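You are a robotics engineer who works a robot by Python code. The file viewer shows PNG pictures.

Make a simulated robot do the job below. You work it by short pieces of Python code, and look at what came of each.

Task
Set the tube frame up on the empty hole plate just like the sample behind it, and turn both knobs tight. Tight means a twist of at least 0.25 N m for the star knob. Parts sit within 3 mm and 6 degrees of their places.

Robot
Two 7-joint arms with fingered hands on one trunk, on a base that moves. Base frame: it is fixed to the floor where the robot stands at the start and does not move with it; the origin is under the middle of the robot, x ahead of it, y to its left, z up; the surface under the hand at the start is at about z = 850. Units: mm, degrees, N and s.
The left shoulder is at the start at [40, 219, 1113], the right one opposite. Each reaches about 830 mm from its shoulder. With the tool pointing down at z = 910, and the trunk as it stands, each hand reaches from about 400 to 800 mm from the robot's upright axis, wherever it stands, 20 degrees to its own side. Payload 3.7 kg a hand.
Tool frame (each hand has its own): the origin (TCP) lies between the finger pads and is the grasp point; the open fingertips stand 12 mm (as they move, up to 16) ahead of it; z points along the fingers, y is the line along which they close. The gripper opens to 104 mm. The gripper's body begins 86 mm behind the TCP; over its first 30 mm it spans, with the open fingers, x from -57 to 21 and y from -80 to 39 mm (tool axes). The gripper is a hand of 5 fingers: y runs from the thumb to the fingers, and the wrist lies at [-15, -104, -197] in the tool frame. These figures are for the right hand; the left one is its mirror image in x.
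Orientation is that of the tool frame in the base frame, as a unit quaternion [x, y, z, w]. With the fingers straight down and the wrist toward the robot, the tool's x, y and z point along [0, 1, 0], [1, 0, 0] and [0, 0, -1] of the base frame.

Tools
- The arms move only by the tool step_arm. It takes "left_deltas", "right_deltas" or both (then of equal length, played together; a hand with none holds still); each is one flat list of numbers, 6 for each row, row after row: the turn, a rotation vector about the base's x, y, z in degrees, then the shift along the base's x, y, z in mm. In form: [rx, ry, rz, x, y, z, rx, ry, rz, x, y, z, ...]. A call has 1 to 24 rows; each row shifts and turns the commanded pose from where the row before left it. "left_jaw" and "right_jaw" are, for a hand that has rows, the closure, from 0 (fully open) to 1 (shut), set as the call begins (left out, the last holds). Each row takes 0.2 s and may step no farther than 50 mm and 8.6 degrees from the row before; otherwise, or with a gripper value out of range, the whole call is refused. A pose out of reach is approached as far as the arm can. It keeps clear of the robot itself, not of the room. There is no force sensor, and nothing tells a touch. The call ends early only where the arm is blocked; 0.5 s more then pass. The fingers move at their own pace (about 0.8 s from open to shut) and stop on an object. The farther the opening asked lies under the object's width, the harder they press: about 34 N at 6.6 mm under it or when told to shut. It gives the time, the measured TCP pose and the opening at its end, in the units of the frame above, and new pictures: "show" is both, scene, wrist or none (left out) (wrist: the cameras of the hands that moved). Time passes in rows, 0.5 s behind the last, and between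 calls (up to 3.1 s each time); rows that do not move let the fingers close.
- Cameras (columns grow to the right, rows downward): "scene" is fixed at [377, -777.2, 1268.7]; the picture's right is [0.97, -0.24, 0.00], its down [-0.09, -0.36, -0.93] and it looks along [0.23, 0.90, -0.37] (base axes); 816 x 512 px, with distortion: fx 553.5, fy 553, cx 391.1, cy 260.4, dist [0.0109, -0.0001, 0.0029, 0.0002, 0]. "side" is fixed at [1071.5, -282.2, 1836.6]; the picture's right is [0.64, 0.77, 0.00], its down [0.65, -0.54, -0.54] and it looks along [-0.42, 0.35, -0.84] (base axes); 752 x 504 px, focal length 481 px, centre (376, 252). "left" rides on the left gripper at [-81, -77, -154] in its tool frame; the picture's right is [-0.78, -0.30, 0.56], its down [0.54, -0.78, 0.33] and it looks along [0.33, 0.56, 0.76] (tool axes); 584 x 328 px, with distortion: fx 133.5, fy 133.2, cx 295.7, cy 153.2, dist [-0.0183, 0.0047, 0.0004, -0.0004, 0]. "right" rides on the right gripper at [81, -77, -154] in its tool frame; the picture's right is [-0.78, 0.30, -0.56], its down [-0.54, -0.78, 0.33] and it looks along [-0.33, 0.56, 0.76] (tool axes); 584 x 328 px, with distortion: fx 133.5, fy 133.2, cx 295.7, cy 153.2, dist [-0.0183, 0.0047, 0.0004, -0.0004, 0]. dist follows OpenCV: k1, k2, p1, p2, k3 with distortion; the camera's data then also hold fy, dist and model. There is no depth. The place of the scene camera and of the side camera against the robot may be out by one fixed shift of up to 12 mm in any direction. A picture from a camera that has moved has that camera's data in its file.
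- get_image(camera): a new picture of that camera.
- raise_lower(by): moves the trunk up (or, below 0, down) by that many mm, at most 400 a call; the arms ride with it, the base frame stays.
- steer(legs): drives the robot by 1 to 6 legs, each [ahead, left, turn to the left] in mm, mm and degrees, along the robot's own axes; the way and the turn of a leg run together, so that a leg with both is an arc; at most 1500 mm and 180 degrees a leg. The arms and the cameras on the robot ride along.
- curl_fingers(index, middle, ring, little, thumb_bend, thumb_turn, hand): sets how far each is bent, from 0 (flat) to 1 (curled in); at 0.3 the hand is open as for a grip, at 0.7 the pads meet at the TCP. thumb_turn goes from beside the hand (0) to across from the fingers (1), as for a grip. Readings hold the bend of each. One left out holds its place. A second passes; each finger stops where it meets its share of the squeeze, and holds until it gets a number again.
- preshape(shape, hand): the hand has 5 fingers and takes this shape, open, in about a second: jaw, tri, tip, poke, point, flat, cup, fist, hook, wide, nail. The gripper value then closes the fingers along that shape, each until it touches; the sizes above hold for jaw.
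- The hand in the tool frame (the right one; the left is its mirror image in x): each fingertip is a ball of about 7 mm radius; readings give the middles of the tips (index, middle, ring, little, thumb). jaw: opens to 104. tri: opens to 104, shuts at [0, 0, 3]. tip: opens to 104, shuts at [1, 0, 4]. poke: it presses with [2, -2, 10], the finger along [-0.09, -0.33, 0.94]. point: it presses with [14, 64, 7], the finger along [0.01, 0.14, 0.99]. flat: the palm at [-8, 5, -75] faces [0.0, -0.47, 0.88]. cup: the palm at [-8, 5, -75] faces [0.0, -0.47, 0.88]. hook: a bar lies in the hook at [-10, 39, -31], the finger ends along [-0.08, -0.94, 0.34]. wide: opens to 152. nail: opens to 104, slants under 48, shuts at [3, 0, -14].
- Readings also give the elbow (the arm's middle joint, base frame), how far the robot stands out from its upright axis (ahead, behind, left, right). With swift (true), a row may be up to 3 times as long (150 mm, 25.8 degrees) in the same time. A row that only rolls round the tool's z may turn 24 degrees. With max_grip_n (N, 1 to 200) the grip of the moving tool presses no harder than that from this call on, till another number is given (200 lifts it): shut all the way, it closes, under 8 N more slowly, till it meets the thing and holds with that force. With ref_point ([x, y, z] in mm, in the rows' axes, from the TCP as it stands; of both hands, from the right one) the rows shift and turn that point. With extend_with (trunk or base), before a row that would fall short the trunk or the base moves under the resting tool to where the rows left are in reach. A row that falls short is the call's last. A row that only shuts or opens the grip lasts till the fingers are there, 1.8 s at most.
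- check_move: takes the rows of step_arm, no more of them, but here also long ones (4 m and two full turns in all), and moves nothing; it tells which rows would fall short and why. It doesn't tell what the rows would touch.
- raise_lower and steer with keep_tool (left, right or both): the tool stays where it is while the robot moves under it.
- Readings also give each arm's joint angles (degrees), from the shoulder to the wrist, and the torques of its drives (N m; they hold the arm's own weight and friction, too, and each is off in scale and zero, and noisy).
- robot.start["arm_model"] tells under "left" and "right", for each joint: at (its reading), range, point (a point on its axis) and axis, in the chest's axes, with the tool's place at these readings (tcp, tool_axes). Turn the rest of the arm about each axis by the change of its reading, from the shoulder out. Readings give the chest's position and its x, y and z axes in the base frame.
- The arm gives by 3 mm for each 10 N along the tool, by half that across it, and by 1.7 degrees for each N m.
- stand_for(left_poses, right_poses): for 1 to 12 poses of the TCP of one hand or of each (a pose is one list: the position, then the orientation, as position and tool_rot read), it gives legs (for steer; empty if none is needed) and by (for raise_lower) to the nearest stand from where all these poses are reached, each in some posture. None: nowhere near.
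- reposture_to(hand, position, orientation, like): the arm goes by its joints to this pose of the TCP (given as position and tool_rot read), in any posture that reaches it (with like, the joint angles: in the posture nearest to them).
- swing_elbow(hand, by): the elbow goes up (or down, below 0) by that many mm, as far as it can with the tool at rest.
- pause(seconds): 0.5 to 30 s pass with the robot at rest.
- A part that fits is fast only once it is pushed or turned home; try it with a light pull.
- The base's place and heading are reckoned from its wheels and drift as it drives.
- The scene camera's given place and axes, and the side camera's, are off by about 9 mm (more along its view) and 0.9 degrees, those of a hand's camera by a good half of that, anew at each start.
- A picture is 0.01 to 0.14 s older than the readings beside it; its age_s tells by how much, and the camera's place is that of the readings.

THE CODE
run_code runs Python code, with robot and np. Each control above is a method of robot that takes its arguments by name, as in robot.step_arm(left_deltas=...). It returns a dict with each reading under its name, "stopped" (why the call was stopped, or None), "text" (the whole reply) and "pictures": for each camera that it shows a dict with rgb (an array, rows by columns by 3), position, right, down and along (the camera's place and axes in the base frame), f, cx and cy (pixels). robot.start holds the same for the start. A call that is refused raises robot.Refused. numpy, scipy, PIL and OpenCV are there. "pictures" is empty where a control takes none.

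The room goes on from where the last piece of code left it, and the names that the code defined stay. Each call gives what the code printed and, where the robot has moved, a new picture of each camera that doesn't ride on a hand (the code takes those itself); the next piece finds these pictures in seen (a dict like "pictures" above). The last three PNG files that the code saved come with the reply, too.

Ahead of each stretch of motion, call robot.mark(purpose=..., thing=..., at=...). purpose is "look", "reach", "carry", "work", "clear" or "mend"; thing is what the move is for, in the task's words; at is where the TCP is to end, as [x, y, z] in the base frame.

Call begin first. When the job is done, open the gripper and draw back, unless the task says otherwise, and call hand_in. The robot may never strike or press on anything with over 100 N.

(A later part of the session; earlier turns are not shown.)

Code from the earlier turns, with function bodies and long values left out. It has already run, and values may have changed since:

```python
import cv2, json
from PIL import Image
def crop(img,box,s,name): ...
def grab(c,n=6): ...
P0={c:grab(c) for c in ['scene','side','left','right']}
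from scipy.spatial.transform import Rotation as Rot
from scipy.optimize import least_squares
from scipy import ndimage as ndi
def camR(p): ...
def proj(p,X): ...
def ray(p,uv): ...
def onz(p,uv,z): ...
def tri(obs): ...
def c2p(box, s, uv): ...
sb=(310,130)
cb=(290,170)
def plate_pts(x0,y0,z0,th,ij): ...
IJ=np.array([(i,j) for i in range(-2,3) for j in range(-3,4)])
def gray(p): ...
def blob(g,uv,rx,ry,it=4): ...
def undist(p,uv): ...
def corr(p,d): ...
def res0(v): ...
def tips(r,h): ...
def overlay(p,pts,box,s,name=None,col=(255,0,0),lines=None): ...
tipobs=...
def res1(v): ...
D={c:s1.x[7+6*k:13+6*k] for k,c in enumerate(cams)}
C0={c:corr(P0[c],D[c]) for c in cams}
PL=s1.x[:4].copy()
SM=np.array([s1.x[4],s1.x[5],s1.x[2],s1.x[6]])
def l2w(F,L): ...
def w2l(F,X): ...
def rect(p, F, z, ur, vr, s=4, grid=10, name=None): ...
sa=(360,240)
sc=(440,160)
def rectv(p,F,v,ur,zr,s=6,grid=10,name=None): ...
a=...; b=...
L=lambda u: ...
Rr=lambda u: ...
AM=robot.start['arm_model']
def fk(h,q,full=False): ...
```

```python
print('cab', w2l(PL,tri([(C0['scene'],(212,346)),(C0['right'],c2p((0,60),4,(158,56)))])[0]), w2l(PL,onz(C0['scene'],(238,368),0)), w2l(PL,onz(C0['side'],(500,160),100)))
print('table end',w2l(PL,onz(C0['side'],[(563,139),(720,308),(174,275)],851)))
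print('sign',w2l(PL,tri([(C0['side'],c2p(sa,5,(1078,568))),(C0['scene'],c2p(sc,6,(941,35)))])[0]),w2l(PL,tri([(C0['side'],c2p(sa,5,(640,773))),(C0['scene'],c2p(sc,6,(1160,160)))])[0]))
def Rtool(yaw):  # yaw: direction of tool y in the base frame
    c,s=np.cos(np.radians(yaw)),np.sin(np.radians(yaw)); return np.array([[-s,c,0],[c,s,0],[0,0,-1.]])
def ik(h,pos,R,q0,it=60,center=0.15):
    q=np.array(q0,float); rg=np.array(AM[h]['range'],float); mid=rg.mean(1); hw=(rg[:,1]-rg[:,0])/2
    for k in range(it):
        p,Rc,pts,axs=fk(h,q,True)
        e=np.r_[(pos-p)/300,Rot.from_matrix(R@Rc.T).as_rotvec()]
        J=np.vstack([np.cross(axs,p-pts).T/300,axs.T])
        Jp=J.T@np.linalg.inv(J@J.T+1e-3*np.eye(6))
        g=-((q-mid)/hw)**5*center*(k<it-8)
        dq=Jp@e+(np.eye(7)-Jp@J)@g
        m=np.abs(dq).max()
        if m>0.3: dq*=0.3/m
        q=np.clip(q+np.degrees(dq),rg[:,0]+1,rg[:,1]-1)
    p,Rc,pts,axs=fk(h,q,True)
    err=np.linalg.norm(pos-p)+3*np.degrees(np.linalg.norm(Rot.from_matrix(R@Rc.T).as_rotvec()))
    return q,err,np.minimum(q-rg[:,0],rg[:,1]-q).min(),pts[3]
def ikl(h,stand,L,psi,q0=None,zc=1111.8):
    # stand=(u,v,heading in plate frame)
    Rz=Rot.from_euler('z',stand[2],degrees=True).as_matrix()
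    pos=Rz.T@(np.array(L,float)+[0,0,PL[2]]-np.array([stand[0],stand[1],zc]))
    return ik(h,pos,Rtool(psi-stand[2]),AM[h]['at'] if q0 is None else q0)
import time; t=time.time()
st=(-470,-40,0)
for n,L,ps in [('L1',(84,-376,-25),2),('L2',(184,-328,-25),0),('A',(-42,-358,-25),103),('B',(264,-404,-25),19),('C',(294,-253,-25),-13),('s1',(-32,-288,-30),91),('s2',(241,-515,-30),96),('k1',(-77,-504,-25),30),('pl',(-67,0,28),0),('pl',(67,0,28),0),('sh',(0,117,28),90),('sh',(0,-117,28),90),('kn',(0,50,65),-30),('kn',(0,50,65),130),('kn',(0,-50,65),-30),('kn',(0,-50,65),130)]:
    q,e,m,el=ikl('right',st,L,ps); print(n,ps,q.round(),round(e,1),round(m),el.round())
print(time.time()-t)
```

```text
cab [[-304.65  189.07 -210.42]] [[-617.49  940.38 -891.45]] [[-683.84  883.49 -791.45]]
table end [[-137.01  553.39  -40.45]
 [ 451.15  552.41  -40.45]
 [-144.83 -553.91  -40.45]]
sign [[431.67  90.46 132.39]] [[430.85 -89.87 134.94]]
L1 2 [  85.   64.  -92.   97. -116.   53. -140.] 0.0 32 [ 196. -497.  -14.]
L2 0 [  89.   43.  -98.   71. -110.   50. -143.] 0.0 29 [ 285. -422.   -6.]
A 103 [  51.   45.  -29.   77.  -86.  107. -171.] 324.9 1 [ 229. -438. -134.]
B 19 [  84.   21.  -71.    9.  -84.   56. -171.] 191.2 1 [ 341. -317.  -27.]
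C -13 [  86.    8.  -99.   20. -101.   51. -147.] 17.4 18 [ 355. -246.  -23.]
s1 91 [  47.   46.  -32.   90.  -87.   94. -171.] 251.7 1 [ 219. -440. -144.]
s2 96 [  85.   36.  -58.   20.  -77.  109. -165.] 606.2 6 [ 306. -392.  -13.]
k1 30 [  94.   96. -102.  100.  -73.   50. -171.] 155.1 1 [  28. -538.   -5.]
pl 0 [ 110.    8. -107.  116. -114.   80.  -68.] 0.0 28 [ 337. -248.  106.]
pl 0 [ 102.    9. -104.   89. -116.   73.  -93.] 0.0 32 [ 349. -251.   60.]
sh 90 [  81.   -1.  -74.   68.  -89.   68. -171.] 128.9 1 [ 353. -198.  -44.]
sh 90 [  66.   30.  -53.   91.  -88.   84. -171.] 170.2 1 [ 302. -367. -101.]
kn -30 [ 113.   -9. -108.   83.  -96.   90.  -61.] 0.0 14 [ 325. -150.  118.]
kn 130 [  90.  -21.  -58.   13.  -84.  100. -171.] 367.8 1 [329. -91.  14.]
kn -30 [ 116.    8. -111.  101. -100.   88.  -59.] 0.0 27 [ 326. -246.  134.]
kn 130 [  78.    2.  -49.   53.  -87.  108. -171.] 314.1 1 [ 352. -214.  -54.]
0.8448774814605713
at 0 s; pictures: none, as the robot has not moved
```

```python
def Rv(a,t):
    K=np.array([[0,-a[2],a[1]],[a[2],0,-a[0]],[-a[1],a[0],0]]); return np.eye(3)+np.sin(t)*K+(1-np.cos(t))*K@K
AMn={h:dict(a=np.array(AM[h]['axis'])/np.linalg.norm(AM[h]['axis'],axis=1)[:,None],p=np.array(AM[h]['point']),at=np.array(AM[h]['at']),tcp=np.array(AM[h]['tcp']),R=np.array(AM[h]['tool_axes']).T) for h in AM}
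def fk(h,q,full=False):
    m=AMn[h]; Rc=np.eye(3);t=np.zeros(3); pts=np.zeros((7,3));axs=np.zeros((7,3)); d=np.radians(q-m['at'])
    for i in range(7):
        a=m['a'][i];p=m['p'][i]; pts[i]=Rc@p+t; axs[i]=Rc@a
        Rc=Rc@Rv(a,d[i]); t=pts[i]-Rc@p
    pos=Rc@m['tcp']+t; R=Rc@m['R']
    return (pos,R,pts,axs) if full else (pos,R)
def sweep(h,st,L,q0,ps0,lo,hi,step=15,zc=1111.8):
    out={}
    q,e,m,el=ikl(h,st,L,ps0,q0,zc); out[ps0]=(q,e,m,el)
    for sg,lim in((1,hi),(-1,lo)):
        qq=q; ps=ps0
        while (ps+sg*step-lim)*sg<=0:
            ps+=sg*step; qq,e,m,el=ikl(h,st,L,ps,qq,zc)
            if e>3: break
            out[ps]=(qq,e,m,el)
    for k in sorted(out): print(k,out[k][0].round(),round(out[k][1],1),round(out[k][2]),out[k][3].round())
print('right A'); sweep('right',st,(0,-50,65),AM['right']['at'],0,-180,240)
print('right B'); sweep('right',st,(0,-50,65),[90,30,-80,100,75,-75,80],0,-180,240)
print('left A'); sweep('left',st,(0,50,10),AM['left']['at'],0,-240,180)
print('left A tray'); sweep('left',st,(0,350,-10),AM['left']['at'],0,-240,180)
```

```text
right A
-120 [ 110.  -12. -120.   53.  -57.  114.   -5.] 1.7 1 [ 331. -140.   94.]
-105 [ 112.  -10. -119.   61.  -63.  111.  -15.] 0.0 4 [ 329. -146.  108.]
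-90 [ 115.   -8. -118.   70.  -69.  106.  -24.] 0.0 9 [ 326. -157.  121.]
-75 [ 116.   -6. -117.   78.  -76.  101.  -32.] 0.0 14 [ 324. -172.  133.]
-60 [ 118.   -2. -115.   87.  -83.   96.  -40.] 0.0 19 [ 323. -192.  139.]
-45 [ 118.    2. -113.   95.  -91.   92.  -49.] 0.0 23 [ 324. -216.  141.]
-30 [ 116.    8. -111.  101.  -99.   88.  -59.] 0.0 27 [ 326. -245.  135.]
-15 [ 114.   14. -108.  106. -107.   83.  -71.] 0.0 32 [ 327. -278.  121.]
0 [ 109.   20. -103.  110. -113.   78.  -86.] 0.0 34 [ 328. -311.   97.]
15 [ 106.   25. -100.  111. -114.   71. -102.] 0.0 33 [ 323. -338.   79.]
30 [ 103.   29.  -98.  111. -111.   63. -121.] 0.0 33 [ 318. -359.   64.]
45 [ 102.   32.  -96.  108. -102.   56. -143.] 0.0 29 [ 313. -372.   54.]
60 [  95.   33.  -89.  103.  -92.   57. -167.] 0.0 5 [ 314. -377.   26.]
right B
-105 [ 113.  -11. -121.   61.  119. -110.  165.] 0.0 5 [ 326. -144.  112.]
-90 [ 115.   -9. -119.   70.  112. -106.  156.] 0.0 9 [ 325. -156.  123.]
-75 [ 116.   -6. -117.   78.  104. -102.  148.] 0.0 13 [ 324. -172.  131.]
-60 [ 116.   -1. -114.   87.   95.  -98.  140.] 0.0 17 [ 326. -194.  134.]
-45 [ 115.    3. -111.   94.   86.  -95.  131.] 0.0 20 [ 329. -221.  129.]
-30 [ 113.    9. -107.  101.   77.  -92.  120.] 0.0 23 [ 333. -252.  117.]
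-15 [ 109.   15. -102.  106.   70.  -88.  107.] 0.0 27 [ 335. -284.   96.]
0 [103.  21. -97. 110.  64. -84.  92.] 0.0 31 [ 334. -316.   68.]
15 [ 99.  26. -92. 111.  63. -77.  75.] 0.0 33 [ 329. -342.   45.]
30 [ 94.  30. -86. 111.  65. -71.  55.] 0.0 33 [ 323. -361.   20.]
45 [ 89.  32. -81. 108.  72. -67.  34.] 0.0 36 [ 319. -371.   -1.]
60 [ 85.  32. -76. 103.  82. -65.  12.] 0.0 41 [ 318. -372.  -17.]
75 [ 82.  30. -72.  97.  91. -68. -10.] 0.0 47 [ 321. -364.  -31.]
90 [ 81.  27. -69.  90. 100. -74. -30.] 0.0 41 [ 327. -349.  -38.]
105 [ 82.  23. -69.  82. 107. -81. -48.] 0.0 34 [ 336. -329.  -36.]
120 [ 84.  19. -72.  73. 113. -89. -64.] 0.0 26 [ 344. -305.  -25.]
135 [ 87.  14. -76.  64. 119. -96. -80.] 0.0 19 [ 351. -278.  -10.]
150 [  90.    9.  -81.   56.  122. -104.  -96.] 0.0 11 [ 355. -248.    5.]
165 [  93.    3.  -87.   48.  124. -111. -112.] 0.0 4 [ 356. -217.   18.]
left A
0 [-65. 146.  60. 119.  60. -65.  98.] 32.6 1 [290. 381. 107.]
left A tray
-75 [-61. 116.  39.  77. 149. -63. -87.] 0.0 5 [180. 496.  61.]
-60 [-55. 112.  35.  85. 143. -52. -71.] 0.0 11 [154. 507.  62.]
-45 [-47. 109.  29.  93. 132. -41. -50.] 0.0 19 [133. 515.  64.]
-30 [-39. 108.  21. 100. 116. -33. -23.] 0.0 27 [120. 517.  71.]
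-15 [-33. 111.  12. 106.  94. -28.  13.] 0.0 33 [119. 512.  91.]
0 [-32. 114.  11. 111.  71. -32.  50.] 0.0 33 [125. 507. 101.]
15 [-35. 117.  14. 114.  60. -41.  76.] 0.0 30 [140. 498. 110.]
30 [-40. 121.  18. 115.  58. -52.  94.] 0.0 26 [161. 487. 119.]
45 [-44. 126.  23. 114.  61. -61. 109.] 0.0 21 [185. 471. 125.]
60 [-48. 130.  26. 111.  68. -69. 120.] 0.0 17 [209. 453. 129.]
75 [-52. 135.  29. 106.  76. -75. 130.] 0.0 12 [231. 435. 131.]
90 [-55. 139.  31. 100.  86. -80. 139.] 0.0 8 [250. 418. 130.]
105 [-57. 143.  31.  93.  95. -85. 146.] 0.0 4 [265. 402. 126.]
120 [-60. 146.  31.  85. 105. -88. 153.] 0.0 1 [279. 388. 121.]
at 0 s; pictures: none, as the robot has not moved
```

```python
rng=np.random.default_rng(0)
def multi(h,st,L,ps,n=25,zc=1111.8):
    rg=np.array(AM[h]['range'],float); sol=[]
    for i in range(n):
        q,e,m,el=ikl(h,st,L,ps,rng.uniform(rg[:,0],rg[:,1]),zc)
        if e<2 and not any(np.abs(q-s[0]).max()<25 for s in sol): sol.append((q,m,el))
    return sol
for s in multi('left',(-500,-20,0),(0,200,10),-30,40): print(s[0].round(),round(s[1]),s[2].round())
# chest front
print(tri([(C0['scene'],(56,140)),(C0['side'],(262,60))]))
crop(P0['side']['rgb'],(30,0,350,270),4,'a.png')
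```

```text
[  35.   21.   -3.  110. -140.  105.  171.] 1 [ 225.  330. -231.]
[  71.   60.  -68.  110. -109.   62. -161.] 11 [204. 484. -49.]
[ -49.  133.   30.  110.  -89.   23. -152.] 14 [219. 441. 137.]
[  98.   61. -103.  110. -102.   48. -156.] 16 [207. 487.  22.]
[ 46.  48. -33. 110.  61. -81.  11.] 34 [ 208.  448. -139.]
[-50. 132.  32. 110.  90. -24.  28.] 15 [218. 445. 132.]
[ 90.  62. -93. 110.  76. -52.  23.] 34 [206. 488.   1.]
(array([ 109.29,  142.25, 1116.24]), [[5.8, 4.9], [-2.2, -3.9]])
at 0 s; pictures: a.png
```

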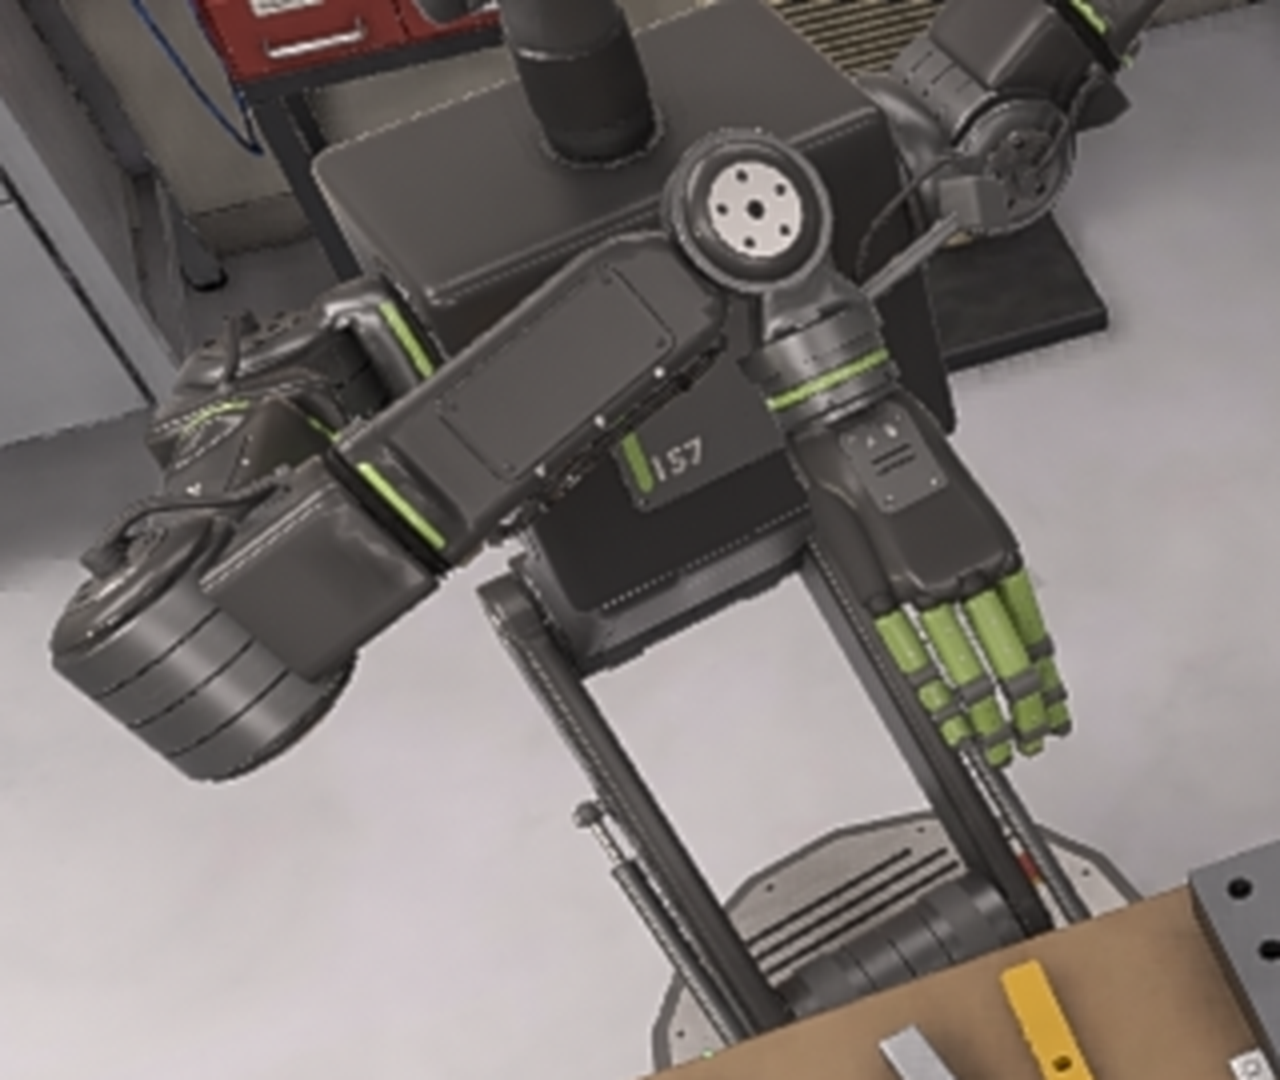

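```python
QB=np.array([88,35,-80,95,80,-65,20.])
Lp=[((-79,278,-15),-45),((-79,430,-15),-45),((-3,430,-15),-45),((149,430,0),-30),((149,278,0),-45),((-50,-100,10),-45),((50,-100,10),-45),((-50,100,10),-45),((-100,-50,25),-30),((-100,50,25),-30),((100,-50,25),-30),((0,-150,25),0),((0,150,25),0)]
Rp=[((84,-376,-25),2),((184,-328,-25),0),((-42,-358,-25),103),((264,-404,-25),19),((294,-253,-25),-13),((-32,-288,-30),91),((241,-515,-30),96),((-77,-504,-25),45),((-67,0,28),0),((67,0,28),0),((0,117,28),90),((0,-117,28),90),((0,50,65),-30),((0,50,65),130),((0,-50,65),-30),((0,-50,65),130)]
Le=[((73,278,0),0),((73,354,0),-20),((0,-150,25),0),((0,150,25),0)]
def score(h,st,ps,zc=1111.8):
    out=[]
    for L,p in ps:
        q,e,m,el=ikl(h,st,L,p,QB,zc); out.append(int(m) if e<2 else -int(e))
    return out
for zc in (1111.8,1180):
  for st in [(-500,-50,0),(-480,-100,0),(-480,-100,-14.5),(-450,-150,0),(-450,-150,-14.5),(-430,-200,0),(-400,-250,0),(-380,-250,0),(-400,-200,15),(-400,-250,15),(-360,-220,0)]:
    print(zc,st,'L',score('left',st,Lp,zc),'R',score('right',st,Rp,zc),'Le',score('left',st,Le,zc))
```

```text
1111.8 (-500, -50, 0) L [32, 43, 46, -14, 41, 36, 39, 25, 18, 11, 41, 24, 27] R [54, 56, 26, -57, -50, 38, -195, 46, 28, 29, 18, 40, 12, 12, 22, 18] Le [50, 57, 24, 27]
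1111.8 (-480, -100, 0) L [35, 38, 41, -26, 41, 27, 49, 22, 10, 6, 50, 30, 23] R [45, 53, 31, -20, -30, 42, -156, 39, 22, 22, 11, 43, 3, 5, 21, 21] Le [50, 57, 30, 23]
1111.8 (-480, -100, -14.5) L [28, 33, 33, 25, 48, 14, 36, 12, -19, -54, 41, 25, 13] R [52, 31, 26, -88, -96, 37, -209, 50, 9, 2, -165, 29, -168, -249, 5, -64] Le [39, 52, 25, 13]
1111.8 (-450, -150, 0) L [38, 33, 36, -33, 40, 17, 39, 19, 1, 1, 46, 28, 19] R [36, 48, 37, 36, -4, 38, -110, 26, 12, 14, 3, 45, -80, -22, 12, 22] Le [49, 56, 28, 19]
1111.8 (-450, -150, -14.5) L [25, 31, 32, -2, 48, 5, 26, 10, -106, -98, 32, 18, 10] R [48, 33, 31, -43, -83, 41, -164, 36, -12, -77, -170, 25, -249, -330, -35, -56] Le [39, 47, 18, 10]
1111.8 (-430, -200, 0) L [40, 31, 27, -55, 36, 10, 33, 20, -47, -5, 40, 20, 20] R [32, 44, 36, 50, 14, 33, -76, 16, 3, 4, -97, 39, -192, -93, 3, 15] Le [52, 54, 20, 20]
1111.8 (-400, -250, 0) L [37, 27, -24, -76, 30, 4, 25, 21, -98, -2, 33, 10, 20] R [26, 40, 28, 51, 16, 28, -35, 5, -86, -77, -192, 32, -291, -134, -72, 8] Le [55, 50, 10, 20]
1111.8 (-380, -250, 0) L [38, 28, 5, -65, 34, -6, 21, 18, -142, -34, 28, 6, 16] R [22, 38, 24, 54, 21, 23, -16, 2, -97, -68, -177, 33, -284, -187, -73, 10] Le [51, 49, 6, 16]
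1111.8 (-400, -200, 15) L [48, 29, 16, -71, 12, 16, 39, 25, 1, 5, 47, 26, 25] R [12, 36, 17, 59, 38, 14, 5, 5, 13, 23, 18, 30, -2, 21, 17, 34] Le [57, 48, 26, 25]
1111.8 (-400, -250, 15) L [45, 5, -42, -107, -32, 16, 39, 31, 2, 10, 48, 22, 30] R [14, 36, 16, 56, 37, 15, 20, -31, 6, 14, 7, 37, -120, 9, 9, 30] Le [57, 36, 22, 30]
1111.8 (-360, -220, 0) L [34, 30, 31, -27, 40, -47, 16, 10, -202, -110, 23, 5, 9] R [17, 38, 19, 56, 30, 18, -5, 2, -57, 1, -79, 38, -218, -48, -23, 17] Le [41, 49, 5, 9]
1180 (-500, -50, 0) L [35, 40, 52, -21, 37, 38, 39, 28, 20, 13, 41, 24, 29] R [57, 53, 30, -73, -66, 42, -202, 44, 25, 29, 18, 45, 12, 13, 21, 22] Le [53, 66, 24, 29]
1180 (-480, -100, 0) L [38, 33, 46, -33, 37, 29, 48, 25, 12, 8, 50, 29, 25] R [49, 56, 36, -34, -43, 47, -163, 43, 22, 21, 10, 48, 3, 5, 20, 25] Le [52, 65, 29, 25]
1180 (-480, -100, -14.5) L [31, 32, 20, 16, 55, 17, 38, 14, 1, -35, 43, 24, 14] R [54, 28, 30, -107, -113, 40, -217, 54, 9, 1, -209, 28, -174, -256, 5, -59] Le [41, 54, 24, 14]
1180 (-450, -150, 0) L [41, 26, 41, -41, 39, 19, 41, 21, 3, 3, 47, 27, 21] R [40, 54, 42, 28, -16, 41, -118, 30, 12, 13, 3, 45, -82, -17, 12, 23] Le [51, 62, 27, 21]
1180 (-450, -150, -14.5) L [29, 29, 16, -37, 48, 8, 28, 13, -88, -79, 33, 19, 12] R [53, 31, 35, -59, -91, 45, -172, 40, -7, -83, -264, 25, -259, -327, -37, -53] Le [42, 42, 19, 12]
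1180 (-430, -200, 0) L [35, 24, 24, -63, 31, 13, 35, 22, -28, 2, 41, 22, 21] R [35, 49, 39, 45, -25, 37, -84, 20, 3, 4, -107, 39, -198, -92, 3, 16] Le [54, 55, 22, 21]
1180 (-400, -250, 0) L [30, 28, -29, -75, 23, 7, 28, 23, -80, 2, 34, 11, 21] R [30, 44, 32, 49, 11, 32, -44, 10, -86, -83, -154, 32, -302, -131, -75, 9] Le [57, 49, 11, 21]
1180 (-380, -250, 0) L [31, 21, -14, -74, 36, 3, 23, 20, -124, -13, 30, 8, 18] R [26, 42, 27, 53, 18, 27, -25, 6, -97, -73, -186, 33, -296, -187, -78, 11] Le [53, 44, 8, 18]
1180 (-400, -200, 15) L [50, 33, -5, -79, -13, 19, 42, 27, 3, 7, 48, 27, 26] R [16, 39, 21, 63, 43, 18, -16, 9, 13, 23, 17, 31, 1, 21, 17, 38] Le [60, 52, 27, 26]
1180 (-400, -250, 15) L [47, -12, -51, -115, -38, 18, 41, 33, 4, 11, 49, 23, 32] R [18, 41, 20, 62, 42, 19, 18, 3, 6, 14, 6, 38, -123, 10, 9, 31] Le [66, 30, 23, 32]
1180 (-360, -220, 0) L [35, 16, 33, -34, 46, -17, 19, 13, -186, -91, 25, 7, 11] R [20, 41, 23, 59, 28, 22, -18, 6, -55, 1, -84, 39, -228, -46, -29, 18] Le [44, 42, 7, 11]
at 0 s; pictures: none, as the robot has not moved
```

```python
Lp=[((-79,278,-15),-45),((-79,430,-15),-45),((-3,430,-15),-45),((149,430,0),-45),((149,278,0),-45),((-50,-100,10),-35),((50,-100,10),-35),((-50,100,10),-35),((-100,-50,25),-45),((-100,50,25),-45),((100,-50,25),-45),((100,50,25),-45),((-50,100,110),-45),((-79,278,110),-45),((149,430,110),-45)]
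for st in [(-440,0,14.5),(-460,40,14.5),(-460,80,14.5),(-480,80,14.5),(-500,0,0),(-520,30,0),(-490,50,7)]:
    print(st,'L',score('left',st,Lp))
for st in [(-400,-200,14.5),(-390,-200,14.5),(-400,-220,14.5),(-410,-220,20),(-420,-230,25),(-430,-250,25),(-440,-280,25),(-440,-280,30)]:
    print(st,'R',score('right',st,Rp),'Le',score('left',st,Le))
```

```text
(-440, 0, 14.5) L [25, 46, 47, -7, 47, 20, 16, 22, 25, 16, 19, 34, 27, 27, -15]
(-460, 40, 14.5) L [26, 43, 49, -8, 40, 12, 7, 28, 24, 23, 10, 26, 33, 28, -12]
(-460, 80, 14.5) L [24, 37, 51, 24, 37, 5, -24, 31, 17, 27, 2, 20, 35, 26, 17]
(-480, 80, 14.5) L [29, 42, 50, -11, 32, 4, -59, 36, 16, 31, -45, 17, 40, 30, -16]
(-500, 0, 0) L [26, 47, 51, -15, 48, 35, 30, 23, 26, 17, 34, 48, 28, 28, -20]
(-520, 30, 0) L [28, 46, 51, -19, 42, 29, 23, 29, 33, 23, 26, 41, 34, 30, -24]
(-490, 50, 7) L [26, 42, 51, -3, 46, 18, 12, 29, 29, 24, 15, 32, 34, 28, -9]
(-400, -200, 14.5) R [13, 36, 17, 59, 38, 14, -3, 5, 13, 22, 17, 30, -7, 20, 16, 34] Le [57, 48, 26, 24]
(-390, -200, 14.5) R [11, 34, 15, 57, 37, 12, 16, 3, 12, 22, 17, 28, -11, 21, 16, 35] Le [55, 49, 23, 22]
(-400, -220, 14.5) R [13, 37, 17, 58, 38, 14, 16, 2, 10, 19, 13, 33, -51, 16, 13, 34] Le [58, 46, 24, 26]
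(-410, -220, 20) R [11, 35, 15, 57, 37, 12, 17, 2, 16, 24, 20, 30, 3, 24, 18, 34] Le [56, 35, 30, 33]
(-420, -230, 25) R [10, 33, 14, 55, 37, 11, 19, 1, 20, 24, 25, 28, 7, 29, 18, 35] Le [55, -11, 31, 41]
(-430, -250, 25) R [12, 36, 15, 58, 37, 13, 19, -8, 18, 24, 21, 33, 4, 24, 17, 34] Le [51, -30, 34, 46]
(-440, -280, 25) R [15, 37, 17, 58, 38, 17, 20, -35, 15, 22, 13, 39, -59, 15, 15, 33] Le [36, -59, 37, 52]
(-440, -280, 30) R [12, 36, 14, 56, 36, 13, 22, -46, 20, 24, 22, 34, 4, 25, 15, 34] Le [19, -78, 32, 52]
at 0 s; pictures: none, as the robot has not moved
```

```python
print('cabinet',w2l(PL,onz(C0['right'],c2p((0,60),4,(158,56)),110)),w2l(PL,onz(C0['side'],[(500,158),(714,170)],110)),w2l(PL,onz(C0['scene'],(212,346),110)))
def leg_to(r,st):
    x,y,hd=r['robot x, y, heading']; T=l2w(PL,(st[0],st[1],0))[0]
    d=Rot.from_euler('z',-hd,degrees=True).apply([T[0]-x,T[1]-y,0])[:2]; th=np.radians(st[2]+PL[3]-hd)
    M=np.eye(2) if abs(th)<1e-4 else np.array([[np.sin(th),-(1-np.cos(th))],[1-np.cos(th),np.sin(th)]])/th
    a=np.linalg.solve(M,d); return [float(a[0]),float(a[1]),float(np.degrees(th))]
leg=leg_to(robot.start,(-485,-5,0)); print(leg)
robot.mark(purpose='reach',thing='orange rests in the tray',at=l2w(PL,(-79,279,60))[0].tolist())
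r=robot.steer(legs=[leg]); print(r['text'])
```

```text
cabinet [[-185.37  888.92 -781.45]] [[-687.91  883.5  -781.45]
 [-197.53 1779.06 -781.45]] [[-708.88  931.42 -781.45]]
[109.26047316388673, 337.77058801493314, -14.506127230558807]
time_s: 2.9
left_position: [624.5, 541.2, 1192.1]
left_tool_rot: [0.79, 0.613, -0.002, 0.0]
left_finger_gap: 103.6
left_shape: jaw
left_bend: [0.3, 0.3, 0.3, 0.3, 0.3, 0.97]
left_fingertips: [[-5.9, 58.4, 3.0], [10.1, 59.5, 4.4], [27.6, 60.3, 0.8], [43.4, 56.9, -19.1], [-0.3, -59.3, 1.8]]
left_joint angles: [-2.6, 120.8, 37.5, 106.5, 111.0, -77.8, 33.9]
left_joint torques: [6.01, 10.01, 6.53, -3.02, -0.24, 0.75, -0.04]
left_elbow: [335.3, 776.5, 1287.1]
right_position: [561.0, 199.2, 1114.1]
right_tool_rot: [0.79, 0.613, -0.002, 0.0]
right_finger_gap: 103.7
right_shape: jaw
right_bend: [0.3, 0.3, 0.3, 0.3, 0.3, 0.97]
right_fingertips: [[6.2, 57.6, 2.2], [-10.7, 58.7, 4.3], [-28.2, 59.6, 0.3], [-43.2, 58.0, -18.6], [0.6, -59.0, 1.8]]
right_joint angles: [111.4, 21.1, -73.9, 108.0, -100.9, 104.1, -96.6]
right_joint torques: [13.45, 1.2, 5.95, -2.68, -0.68, -0.07, 0.0]
right_elbow: [384.5, -60.9, 1229.6]
trunk travel left (down, up): [-350.0, 121.0]
robot x, y, heading: [148.0, 320.7, -14.6]
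stands out: [503.0, 374.0, 566.0, 377.0]
chest position: [155.3, 324.6, 1112.8]
chest axes: [[0.9685, -0.2492, -0.0014], [0.2492, 0.9685, -0.0023], [0.0019, 0.0018, 1.0]]
at 3 s; pictures: scene, side
```

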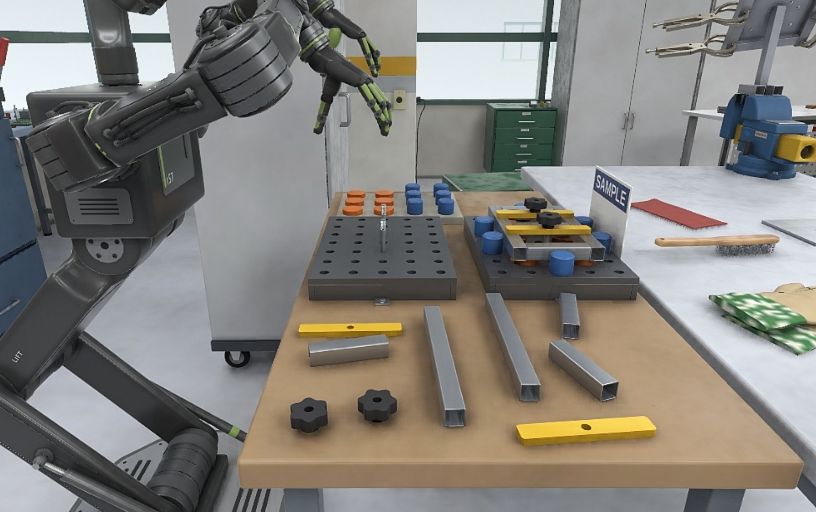

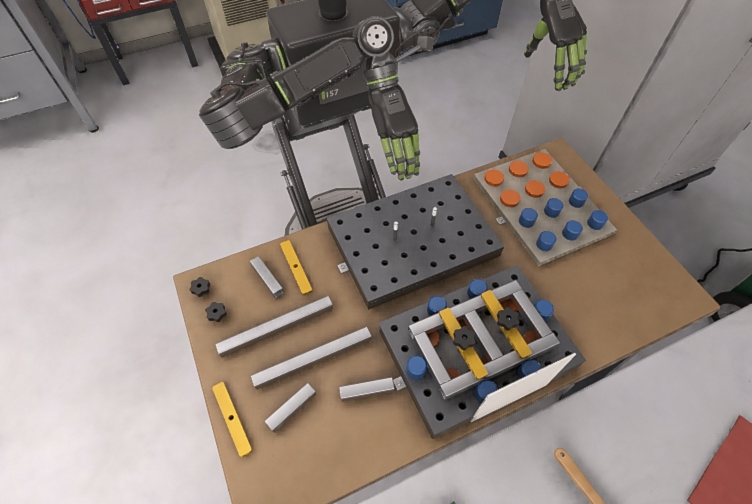

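```python
def find_holes(p,F,skip=(),tol=3.0,passes=2):
    g=gray(p); shift=np.zeros(2); ang=np.linspace(0,2*np.pi,24,endpoint=False)
    for ps in range(passes):
        o=[];dd=[]
        for ij in IJ:
            if (ij[0]==0 and abs(ij[1])==1) or tuple(ij) in skip: continue
            X=l2w(F,(ij[0]*50,ij[1]*50,0))
            if (X[0]-p['position'])@p['along']<60: continue
            ring=proj(p,l2w(F,np.c_[ij[0]*50+8*np.cos(ang),ij[1]*50+8*np.sin(ang),0*ang])); u=proj(p,X)[0]
            cen=ring.mean(0); Cv=np.cov((ring-cen).T)*2
            if np.sqrt(np.linalg.eigvalsh(Cv)[0])<1.2: continue
            Ci=np.linalg.inv(Cv+np.eye(2)*2.0); R=int(np.sqrt(np.linalg.eigvalsh(Cv)[1]+2)*2.2)+2
            uv=cen+shift; ok=True
            for k in range(5):
                x0,y0=int(round(uv[0])),int(round(uv[1]))
                if x0-R<0 or y0-R<0 or x0+R+1>g.shape[1] or y0+R+1>g.shape[0]: ok=False;break
                ys,xs=np.mgrid[y0-R:y0+R+1,x0-R:x0+R+1]; w=g[y0-R:y0+R+1,x0-R:x0+R+1]
                dv=np.stack([xs-uv[0],ys-uv[1]],-1); d=np.sqrt(np.einsum('...i,ij,...j',dv,Ci,dv))
                rr=w[(d>1.35)&(d<2.0)]; bg=np.median(rr); dark=np.percentile(w[d<1],5)
                if bg-dark<15: ok=False;break
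                ww=np.clip((bg-w)/(bg-dark)-0.25,0,0.45)*(d<1.4)
                if ww.sum()==0: ok=False;break
                uv=np.array([(ww*xs).sum(),(ww*ys).sum()])/ww.sum()
            if not ok or (np.percentile(rr,95)-np.percentile(rr,5))>0.4*(bg-dark): continue
            ar=ww.sum()/0.45/(np.pi*np.sqrt(np.linalg.det(Cv)))
            if not 0.55<ar<1.6: continue
            if np.linalg.norm(uv-cen-shift)<(tol*2 if ps==0 else tol): o.append((ij,uv-(cen-u))); dd.append(uv-cen)
        if dd: shift=np.median(dd,0)
    return o
HC=[]  # hand camera records
for c in ('left','right'):
    o=find_holes(C0[c],PL); HC.append(dict(h=c,p={k:v for k,v in P0[c].items()},o=o,st=0))
PLs={0:PL.copy(),1:PL.copy()}; ST=1
def snap(h,skip=(),n=4,add=True):
    p=grab(h,n); o=find_holes(corr(p,D[h]),PLs[ST],skip)
    rec=dict(h=h,p=p,o=o,st=ST)
    if add and len(o)>=4: HC.append(rec)
    return rec
def calib(verbose=True,pose_sig=(0.4,0.12)):
    sts=sorted(PLs); n=len(HC)
    def unpack(v): return {s:v[4*i:4*i+4] for i,s in enumerate(sts)},{'left':v[4*len(sts):4*len(sts)+6],'right':v[4*len(sts)+6:4*len(sts)+12]},v[4*len(sts)+12:].reshape(n,6)
    def res(v):
        F,Dh,E=unpack(v); r=[]
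        for k,rec in enumerate(HC):
            q=corr(rec['p'],Dh[rec['h']]+E[k])
            r.append((proj(q,plate_pts(*F[rec['st']],[o[0] for o in rec['o']]))-np.array([o[1] for o in rec['o']])).ravel()/0.2)
            r.append(E[k]/np.repeat(pose_sig,3))
        for h in ('left','right'):
            r.append(Dh[h]/np.array([4,4,4,.5,.5,.5]))
            r.append((proj(corr(P0[h],Dh[h]),[o[0] for o in tipobs[h]])-np.array([o[1] for o in tipobs[h]])).ravel()/0.8)
        r.append((F[0]-PL)/np.array([1.5,1.5,1.5,0.3]))
        for s in sts[1:]: r.append((F[s]-F[0])/np.array([15,15,0.7,1.5]))
        return np.concatenate(r)
    v0=np.r_[np.concatenate([PLs[s] for s in sts]),D['left'],D['right'],np.zeros(6*n)]
    s=least_squares(res,v0,loss='soft_l1',f_scale=2.0); F,Dh,E=unpack(s.x)
    sd=np.sqrt(np.diag(np.linalg.inv(s.jac.T@s.jac)))
    for k in F: PLs[k]=F[k].copy()
    for h in Dh: D[h]=Dh[h].copy()
    if verbose:
        for i,k in enumerate(sts): print('plate@',k,F[k],sd[4*i:4*i+4])
        print('D',Dh,'rms',np.sqrt(np.mean(s.fun**2))); print('E',E[-4:])
recs=[snap(h) for h in ('left','right')]
print([len(x['o']) for x in HC]); calib()
Image.fromarray(np.vstack([overlay(x['p'],[o[1] for o in x['o']],(0,0,584,328),2) for x in recs])).save('a.png')
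```

```text
[31, 31, 32, 31]
plate@ 0 [618.49 205.62 890.06 -14.47] [0.78 0.82 0.93 0.17]
plate@ 1 [620.06 206.71 890.32 -14.54] [1.   0.79 0.96 0.18]
D {'left': array([ 3.2 ,  3.31, -5.02,  0.1 , -0.21, -0.18]), 'right': array([-0.94, -4.4 , -2.56,  0.76,  0.38,  0.07])} rms 0.3645487811058489
E [[-0.14  0.13 -0.18  0.05  0.01 -0.06]
 [ 0.13  0.    0.08  0.   -0.08  0.02]
 [ 0.26 -0.17  0.08 -0.07 -0.04  0.06]
 [-0.2  -0.07 -0.19  0.02  0.13 -0.  ]]
at 3 s; pictures: a.png
```

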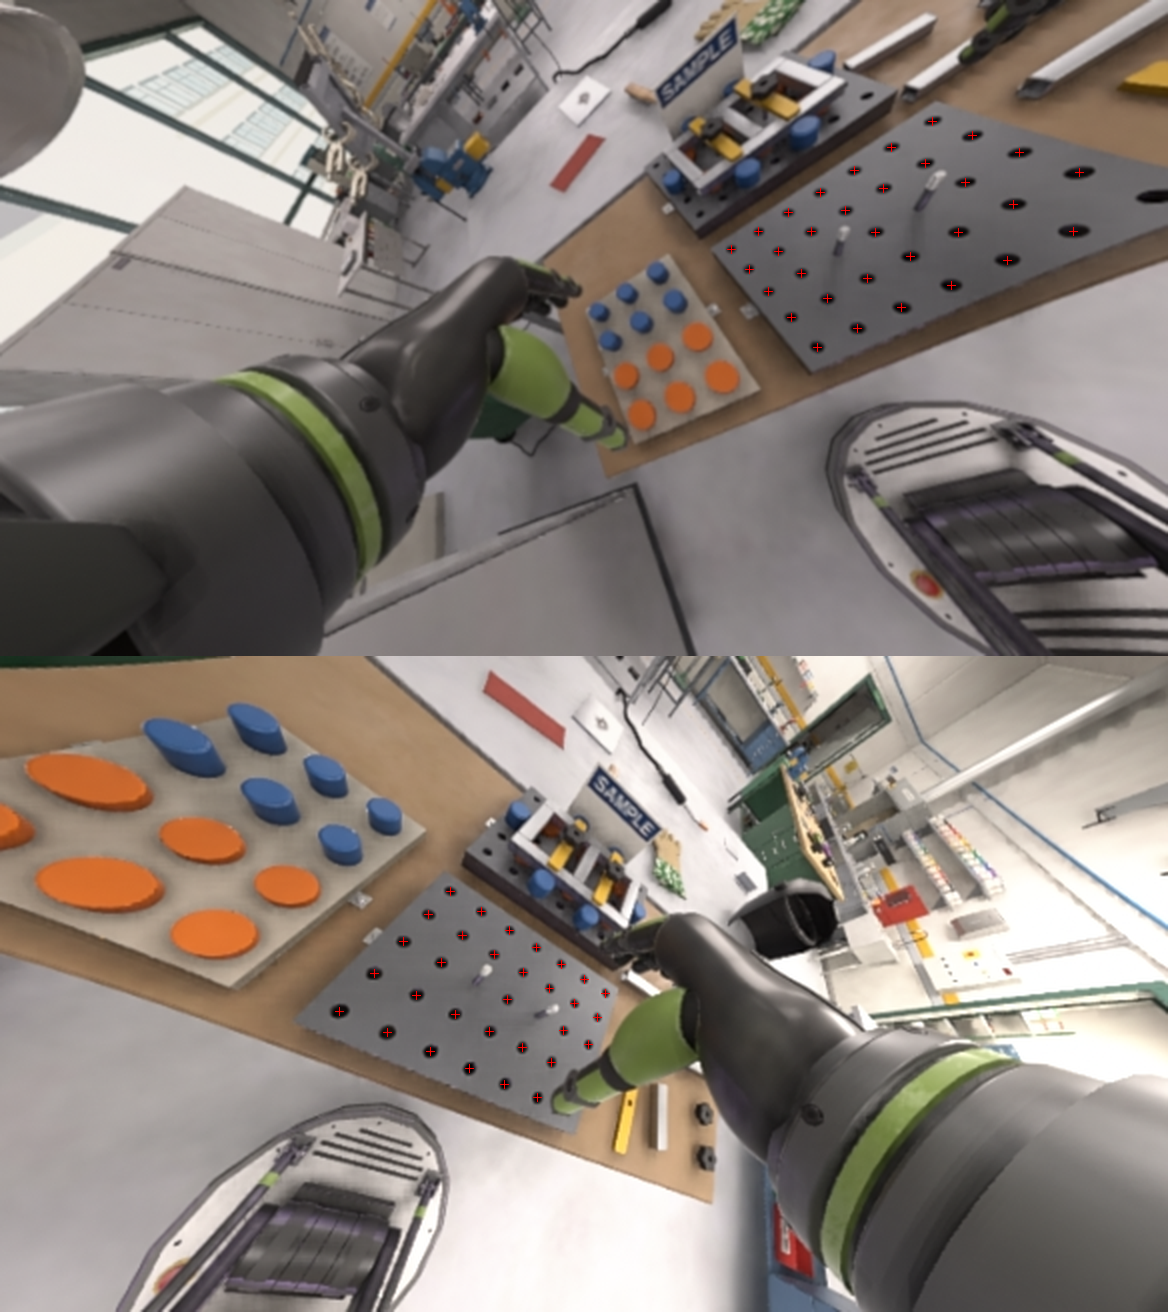

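```python
from scipy.spatial import ConvexHull
def tolocal(p,F):
    q=dict(p); Rz=Rot.from_euler('z',F[3],degrees=True).as_matrix()
    q['position']=w2l(F,p['position'])[0]
    for k in('right','down','along'): q[k]=np.array(p[k])@Rz
    return q
def handloc(rec):
    F=PLs[rec['st']]; d0=D[rec['h']]
    if len(rec['o'])<4: return tolocal(corr(rec['p'],d0),F)
    def res(e): return np.r_[(proj(corr(rec['p'],d0+e),plate_pts(*F,[o[0] for o in rec['o']]))-np.array([o[1] for o in rec['o']])).ravel()/0.2,e/np.repeat((0.6,0.15),3)]
    e=least_squares(res,np.zeros(6),loss='soft_l1',f_scale=2).x; rec['e']=e
    return tolocal(corr(rec['p'],d0+e),F)
def fixedloc(c,n=3):
    q=tolocal(C0[c],PL); q['rgb']=grab(c,n)['rgb']; return q
A48=np.linspace(0,2*np.pi,48,endpoint=False)
def cyl(c,r,h,ch=1.0,tilt=(0,0)):
    ring=lambda r,z:np.c_[r*np.cos(A48),r*np.sin(A48),np.full(48,z)]
    X=np.vstack([ring(r,0.3),ring(r,h-ch),ring(r-ch,h)])
    return Rot.from_rotvec(np.radians([tilt[0],tilt[1],0])).apply(X)+np.array(c)
def samp(img,uv):
    return np.stack([ndi.map_coordinates(img[...,k],[uv[...,1],uv[...,0]],order=1,mode='nearest') for k in range(3)],-1)
def is_or(c): return (c[...,0]>1.45*c[...,1])&(c[...,0]>2.1*c[...,2])&(c[...,0]>55)
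def is_bl(c): return (c[...,2]>1.45*c[...,0])&(c[...,2]>45)
def is_ye(c): return (c[...,0]>1.9*c[...,2])&(c[...,1]>1.5*c[...,2])&(c[...,0]>c[...,1])&(c[...,0]>90)
def is_gr(c): return (c[...,1]>1.08*c[...,0])&(c[...,1]>1.25*c[...,2])
def feat(c,kind):
    if kind=='or': return c[...,0]-0.5*c[...,1]-0.5*c[...,2]
    if kind=='bl': return c[...,2]-c[...,0]
    if kind=='ye': return 0.5*c[...,0]+0.5*c[...,1]-c[...,2]
ISK={'or':is_or,'bl':is_bl,'ye':is_ye}
def edges(p,X,kind,W=4,step=1.5,dark=55):
    uv=proj(p,X); H=uv[ConvexHull(uv).vertices]; H=np.vstack([H,H[:1]]); seg=np.diff(H,axis=0); ln=np.linalg.norm(seg,axis=1); cs=np.r_[0,np.cumsum(ln)]
    ss=np.arange(0,cs[-1],step); k=np.clip(np.searchsorted(cs,ss,'right')-1,0,len(ln)-1); t=seg[k]/ln[k,None]; pts=H[k]+t*(ss-cs[k])[:,None]; nn=np.c_[t[:,1],-t[:,0]]
    d=np.arange(-W-2.5,W+2.51,0.25); img=p['rgb'].astype(float); C=samp(img,pts[:,None]+nn[:,None]*d[None,:,None]); Fv=feat(C,kind); out=[]
    for i in range(len(pts)):
        if not(3<pts[i,0]<img.shape[1]-4 and 3<pts[i,1]<img.shape[0]-4): continue
        g=Fv[i,:-4]-Fv[i,4:]; j=np.argmax(g[8:-8])+10
        ci,co=C[i,j-8],C[i,j+8]
        if not ISK[kind](ci) or ISK[kind](co) or is_gr(co) or co.mean()<dark: continue
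        f=Fv[i,j-8:j+9]; 
        if f[0]-f[-1]<15: continue
        w=np.clip((f-f[-1])/(f[0]-f[-1]),0,1); e=d[j-8]+0.25*(w.sum()-0.5)
        out.append(np.r_[pts[i]+nn[i]*e,nn[i]])
    return np.array(out).reshape(-1,4)
def fitconv(cs,model,x0,sig,kind,Ws=(4,2.5,1.5),dark=55,xp=None):
    x=np.array(x0,float); xp=x.copy() if xp is None else xp
    for W in Ws:
        E=[edges(p,model(x),kind,W,dark=dark) for p in cs]
        def res(x):
            X=model(x); r=[(x-xp)/np.array(sig)]
            for p,e in zip(cs,E):
                if len(e): r.append(((e[:,:2]*e[:,2:]).sum(1)-(proj(p,X)@e[:,2:].T).max(0))/0.5)
            return np.concatenate(r)
        s=least_squares(res,x,loss='cauchy',f_scale=1.0,diff_step=None,x_scale=1.0); x=s.x
    sd=np.sqrt(np.diag(np.linalg.inv(s.jac.T@s.jac+1e-9*np.eye(len(x)))))
    return x,sd,E
def showfit(cs,X,E=None,name='a.png',size=440,extra=None):
    ims=[]
    for i,p in enumerate(cs):
        uv=proj(p,X); H=uv[ConvexHull(uv).vertices]; c=(uv.min(0)+uv.max(0))/2; hw=int(max((uv.max(0)-uv.min(0)).max()*0.9,26))
        box=(int(c[0])-hw,int(c[1])-hw,int(c[0])+hw,int(c[1])+hw)
        Ls=[np.vstack([H,H[:1]])]+[proj(p,e) for e in (extra or [])]
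        im=overlay(p,[],box,size/(2*hw),lines=Ls)
        if E is not None:
            for e in E[i]:
                q=(e[:2]+0.5-box[:2])*size/(2*hw); cv2.circle(im,(int(q[0]),int(q[1])),1,(255,0,255),-1)
        ims.append(cv2.resize(im,(size,size)))
    im=np.hstack(ims)
    if name: Image.fromarray(im).save(name)
    return im
FX0=[tolocal(C0[c],PL) for c in('side','scene')]
cs=FX0+[handloc(x) for x in HC[2:4]]
tray={}
for i,u in enumerate((-79,-3,73,149)):
    for j,v in enumerate((278.5,354,430)):
        kind='or' if i<2 else 'bl'; r0,h0=(25,12) if i<2 else (20,32)
        mod=lambda x:cyl(x[:3],x[3],x[4],1.0 if i<2 else 2.0)
        x,sd,E=fitconv(cs,mod,[u,v,-24.5,r0,h0],[5,5,3,2,2],kind); tray[i,j]=x; print(i,j,x,sd,[len(e) for e in E])
        if (i,j)==(0,0): a=showfit(cs,mod(x),E,None,350)
        if (i,j)==(2,0): b=showfit(cs,mod(x),E,None,350)
Image.fromarray(np.vstack([a,b])).save('a.png')
```

```text
0 0 [-78.68 279.72 -22.38  24.18  11.52] [0.16 0.31 0.71 0.19 0.88] [38, 25, 35, 73]
0 1 [-78.66 355.06 -20.71  24.51  10.48] [0.14 0.4  0.63 0.17 0.73] [38, 12, 33, 99]
0 2 [-78.42 430.43 -21.67  24.23  10.58] [0.25 0.46 0.63 0.26 0.73] [37, 22, 30, 24]
1 0 [ -2.61 278.99 -19.47  24.31   8.9 ] [0.19 0.29 0.85 0.24 1.13] [39, 19, 31, 56]
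1 1 [ -2.54 354.67 -17.97  24.49   7.61] [0.18 0.34 0.78 0.2  0.92] [38, 15, 29, 67]
1 2 [ -2.58 430.87 -20.41  24.54   9.77] [0.18 0.4  0.64 0.18 0.64] [38, 19, 27, 97]
2 0 [ 73.26 278.72 -22.74  18.56  32.14] [0.19 0.26 0.41 0.18 0.67] [40, 30, 25, 45]
2 1 [ 73.51 354.58 -22.72  18.56  32.14] [0.19 0.31 0.6  0.19 0.74] [40, 21, 24, 55]
2 2 [ 73.63 430.65 -22.51  18.75  31.93] [0.17 0.31 0.54 0.16 0.56] [40, 26, 23, 73]
3 0 [149.3  278.81 -22.79  18.65  31.92] [0.2  0.29 0.45 0.2  0.7 ] [41, 31, 24, 39]
3 1 [149.54 354.68 -22.46  18.69  31.29] [0.2  0.29 0.55 0.19 0.73] [41, 20, 23, 46]
3 2 [149.51 430.68 -22.31  18.8   31.26] [0.19 0.3  0.51 0.18 0.61] [41, 28, 22, 57]
at 3 s; pictures: a.png
```

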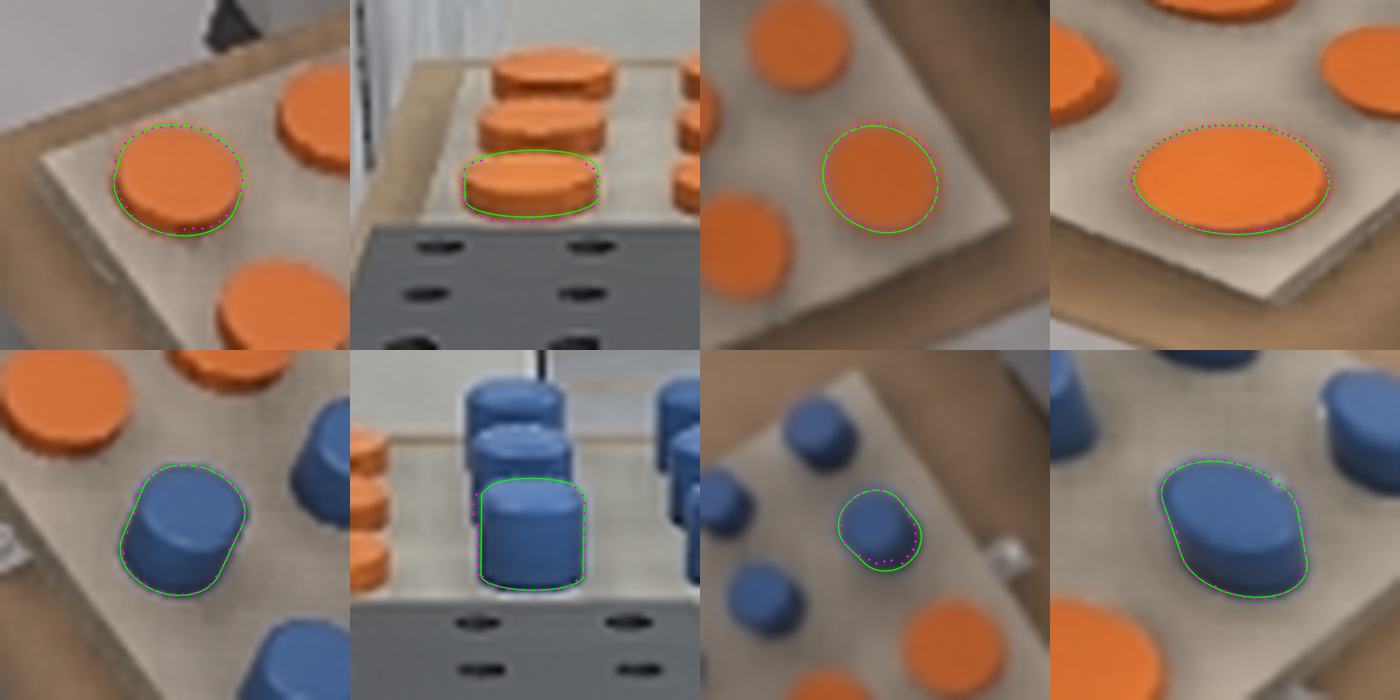

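```python
def F_(): return PLs[ST]
def W(L): return l2w(F_(),L)[0]
def Rw(psi,tilt=None):
    R=Rtool(psi+F_()[3]); return R
def quat(R): return Rot.from_matrix(R).as_quat().tolist()
def ikw(h,r,pos,R,q0):
    A=np.array(r['chest axes']); return ik(h,A@(np.array(pos)-np.array(r['chest position'])),A@R,q0)
def pose(r,h):
    p=w2l(F_(),r[h+'_position'])[0]; R=Rot.from_euler('z',-F_()[3],degrees=True).as_matrix()@Rot.from_quat(r[h+'_tool_rot']).as_matrix(); return p,R
def rep(r,h):
    p,R=pose(r,h); print(h,'t',r['time_s'],'stop',r['stopped'],'pos',p,'psi %.2f'%np.degrees(np.arctan2(R[1,1],R[0,1])),'z-lean',np.degrees(R[:2,2]),'gap',r[h+'_finger_gap'],'q',np.round(r[h+'_joint angles']),'bend',r[h+'_bend'])
pos=W((-150,-400,215)); R=Rw(15); q,e,m,el=ikw('right',r,pos,R,QB); print(q,e,m,el)
robot.mark(purpose='clear',thing='empty hole plate',at=pos.tolist())
r=robot.reposture_to(hand='right',position=pos.tolist(),orientation=quat(R),like=q.tolist()); print(r['text']); rep(r,'right')
```

```text
[ 93.66  96.11 -52.14 118.33 103.74 -89.77  11.75] 2.498968648262711e-13 25.226912798766506 [  19.92 -537.88   10.93]
time_s: 9.7
left_position: [622.0, 537.9, 1194.7]
left_tool_rot: [0.79, 0.613, -0.001, 0.0]
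left_finger_gap: 103.6
left_shape: jaw
left_bend: [0.3, 0.3, 0.3, 0.3, 0.3, 0.97]
left_fingertips: [[-5.9, 58.4, 3.0], [10.1, 59.5, 4.4], [27.6, 60.3, 0.8], [43.4, 56.9, -19.1], [-0.3, -59.3, 1.8]]
left_joint angles: [-2.6, 120.6, 37.4, 106.8, 110.7, -77.7, 33.9]
left_joint torques: [6.33, 9.4, 6.46, -3.08, -0.43, 0.7, -0.07]
left_elbow: [333.1, 776.4, 1284.8]
right_position: [375.2, -144.6, 1105.4]
right_tool_rot: [0.703, 0.711, 0.0, 0.001]
right_finger_gap: 103.5
right_shape: jaw
right_bend: [0.3, 0.3, 0.3, 0.3, 0.3, 0.97]
right_fingertips: [[6.2, 57.6, 2.2], [-10.7, 58.7, 4.3], [-28.2, 59.9, -0.1], [-43.2, 58.0, -18.6], [0.6, -59.0, 1.8]]
right_joint angles: [87.7, 96.5, -46.8, 118.6, 103.9, -88.8, 11.6]
right_joint torques: [4.71, 0.01, 5.43, -2.25, -0.17, 0.76, 0.01]
right_elbow: [37.4, -202.8, 1128.2]
trunk travel left (down, up): [-350.0, 121.0]
robot x, y, heading: [148.1, 320.7, -14.6]
stands out: [476.0, 374.0, 563.0, 602.0]
chest position: [152.6, 323.1, 1114.3]
chest axes: [[0.9684, -0.2493, 0.0001], [0.2493, 0.9684, 0.0004], [-0.0002, -0.0003, 1.0]]
right t 9.7 stop None pos [-148.85 -401.52  215.08] psi 15.18 z-lean [ 0.1  -0.06] gap 103.5 q [ 88.  96. -47. 119. 104. -89.  12.] bend [0.3, 0.3, 0.3, 0.3, 0.3, 0.97]
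at 10 s; pictures: scene, side
```

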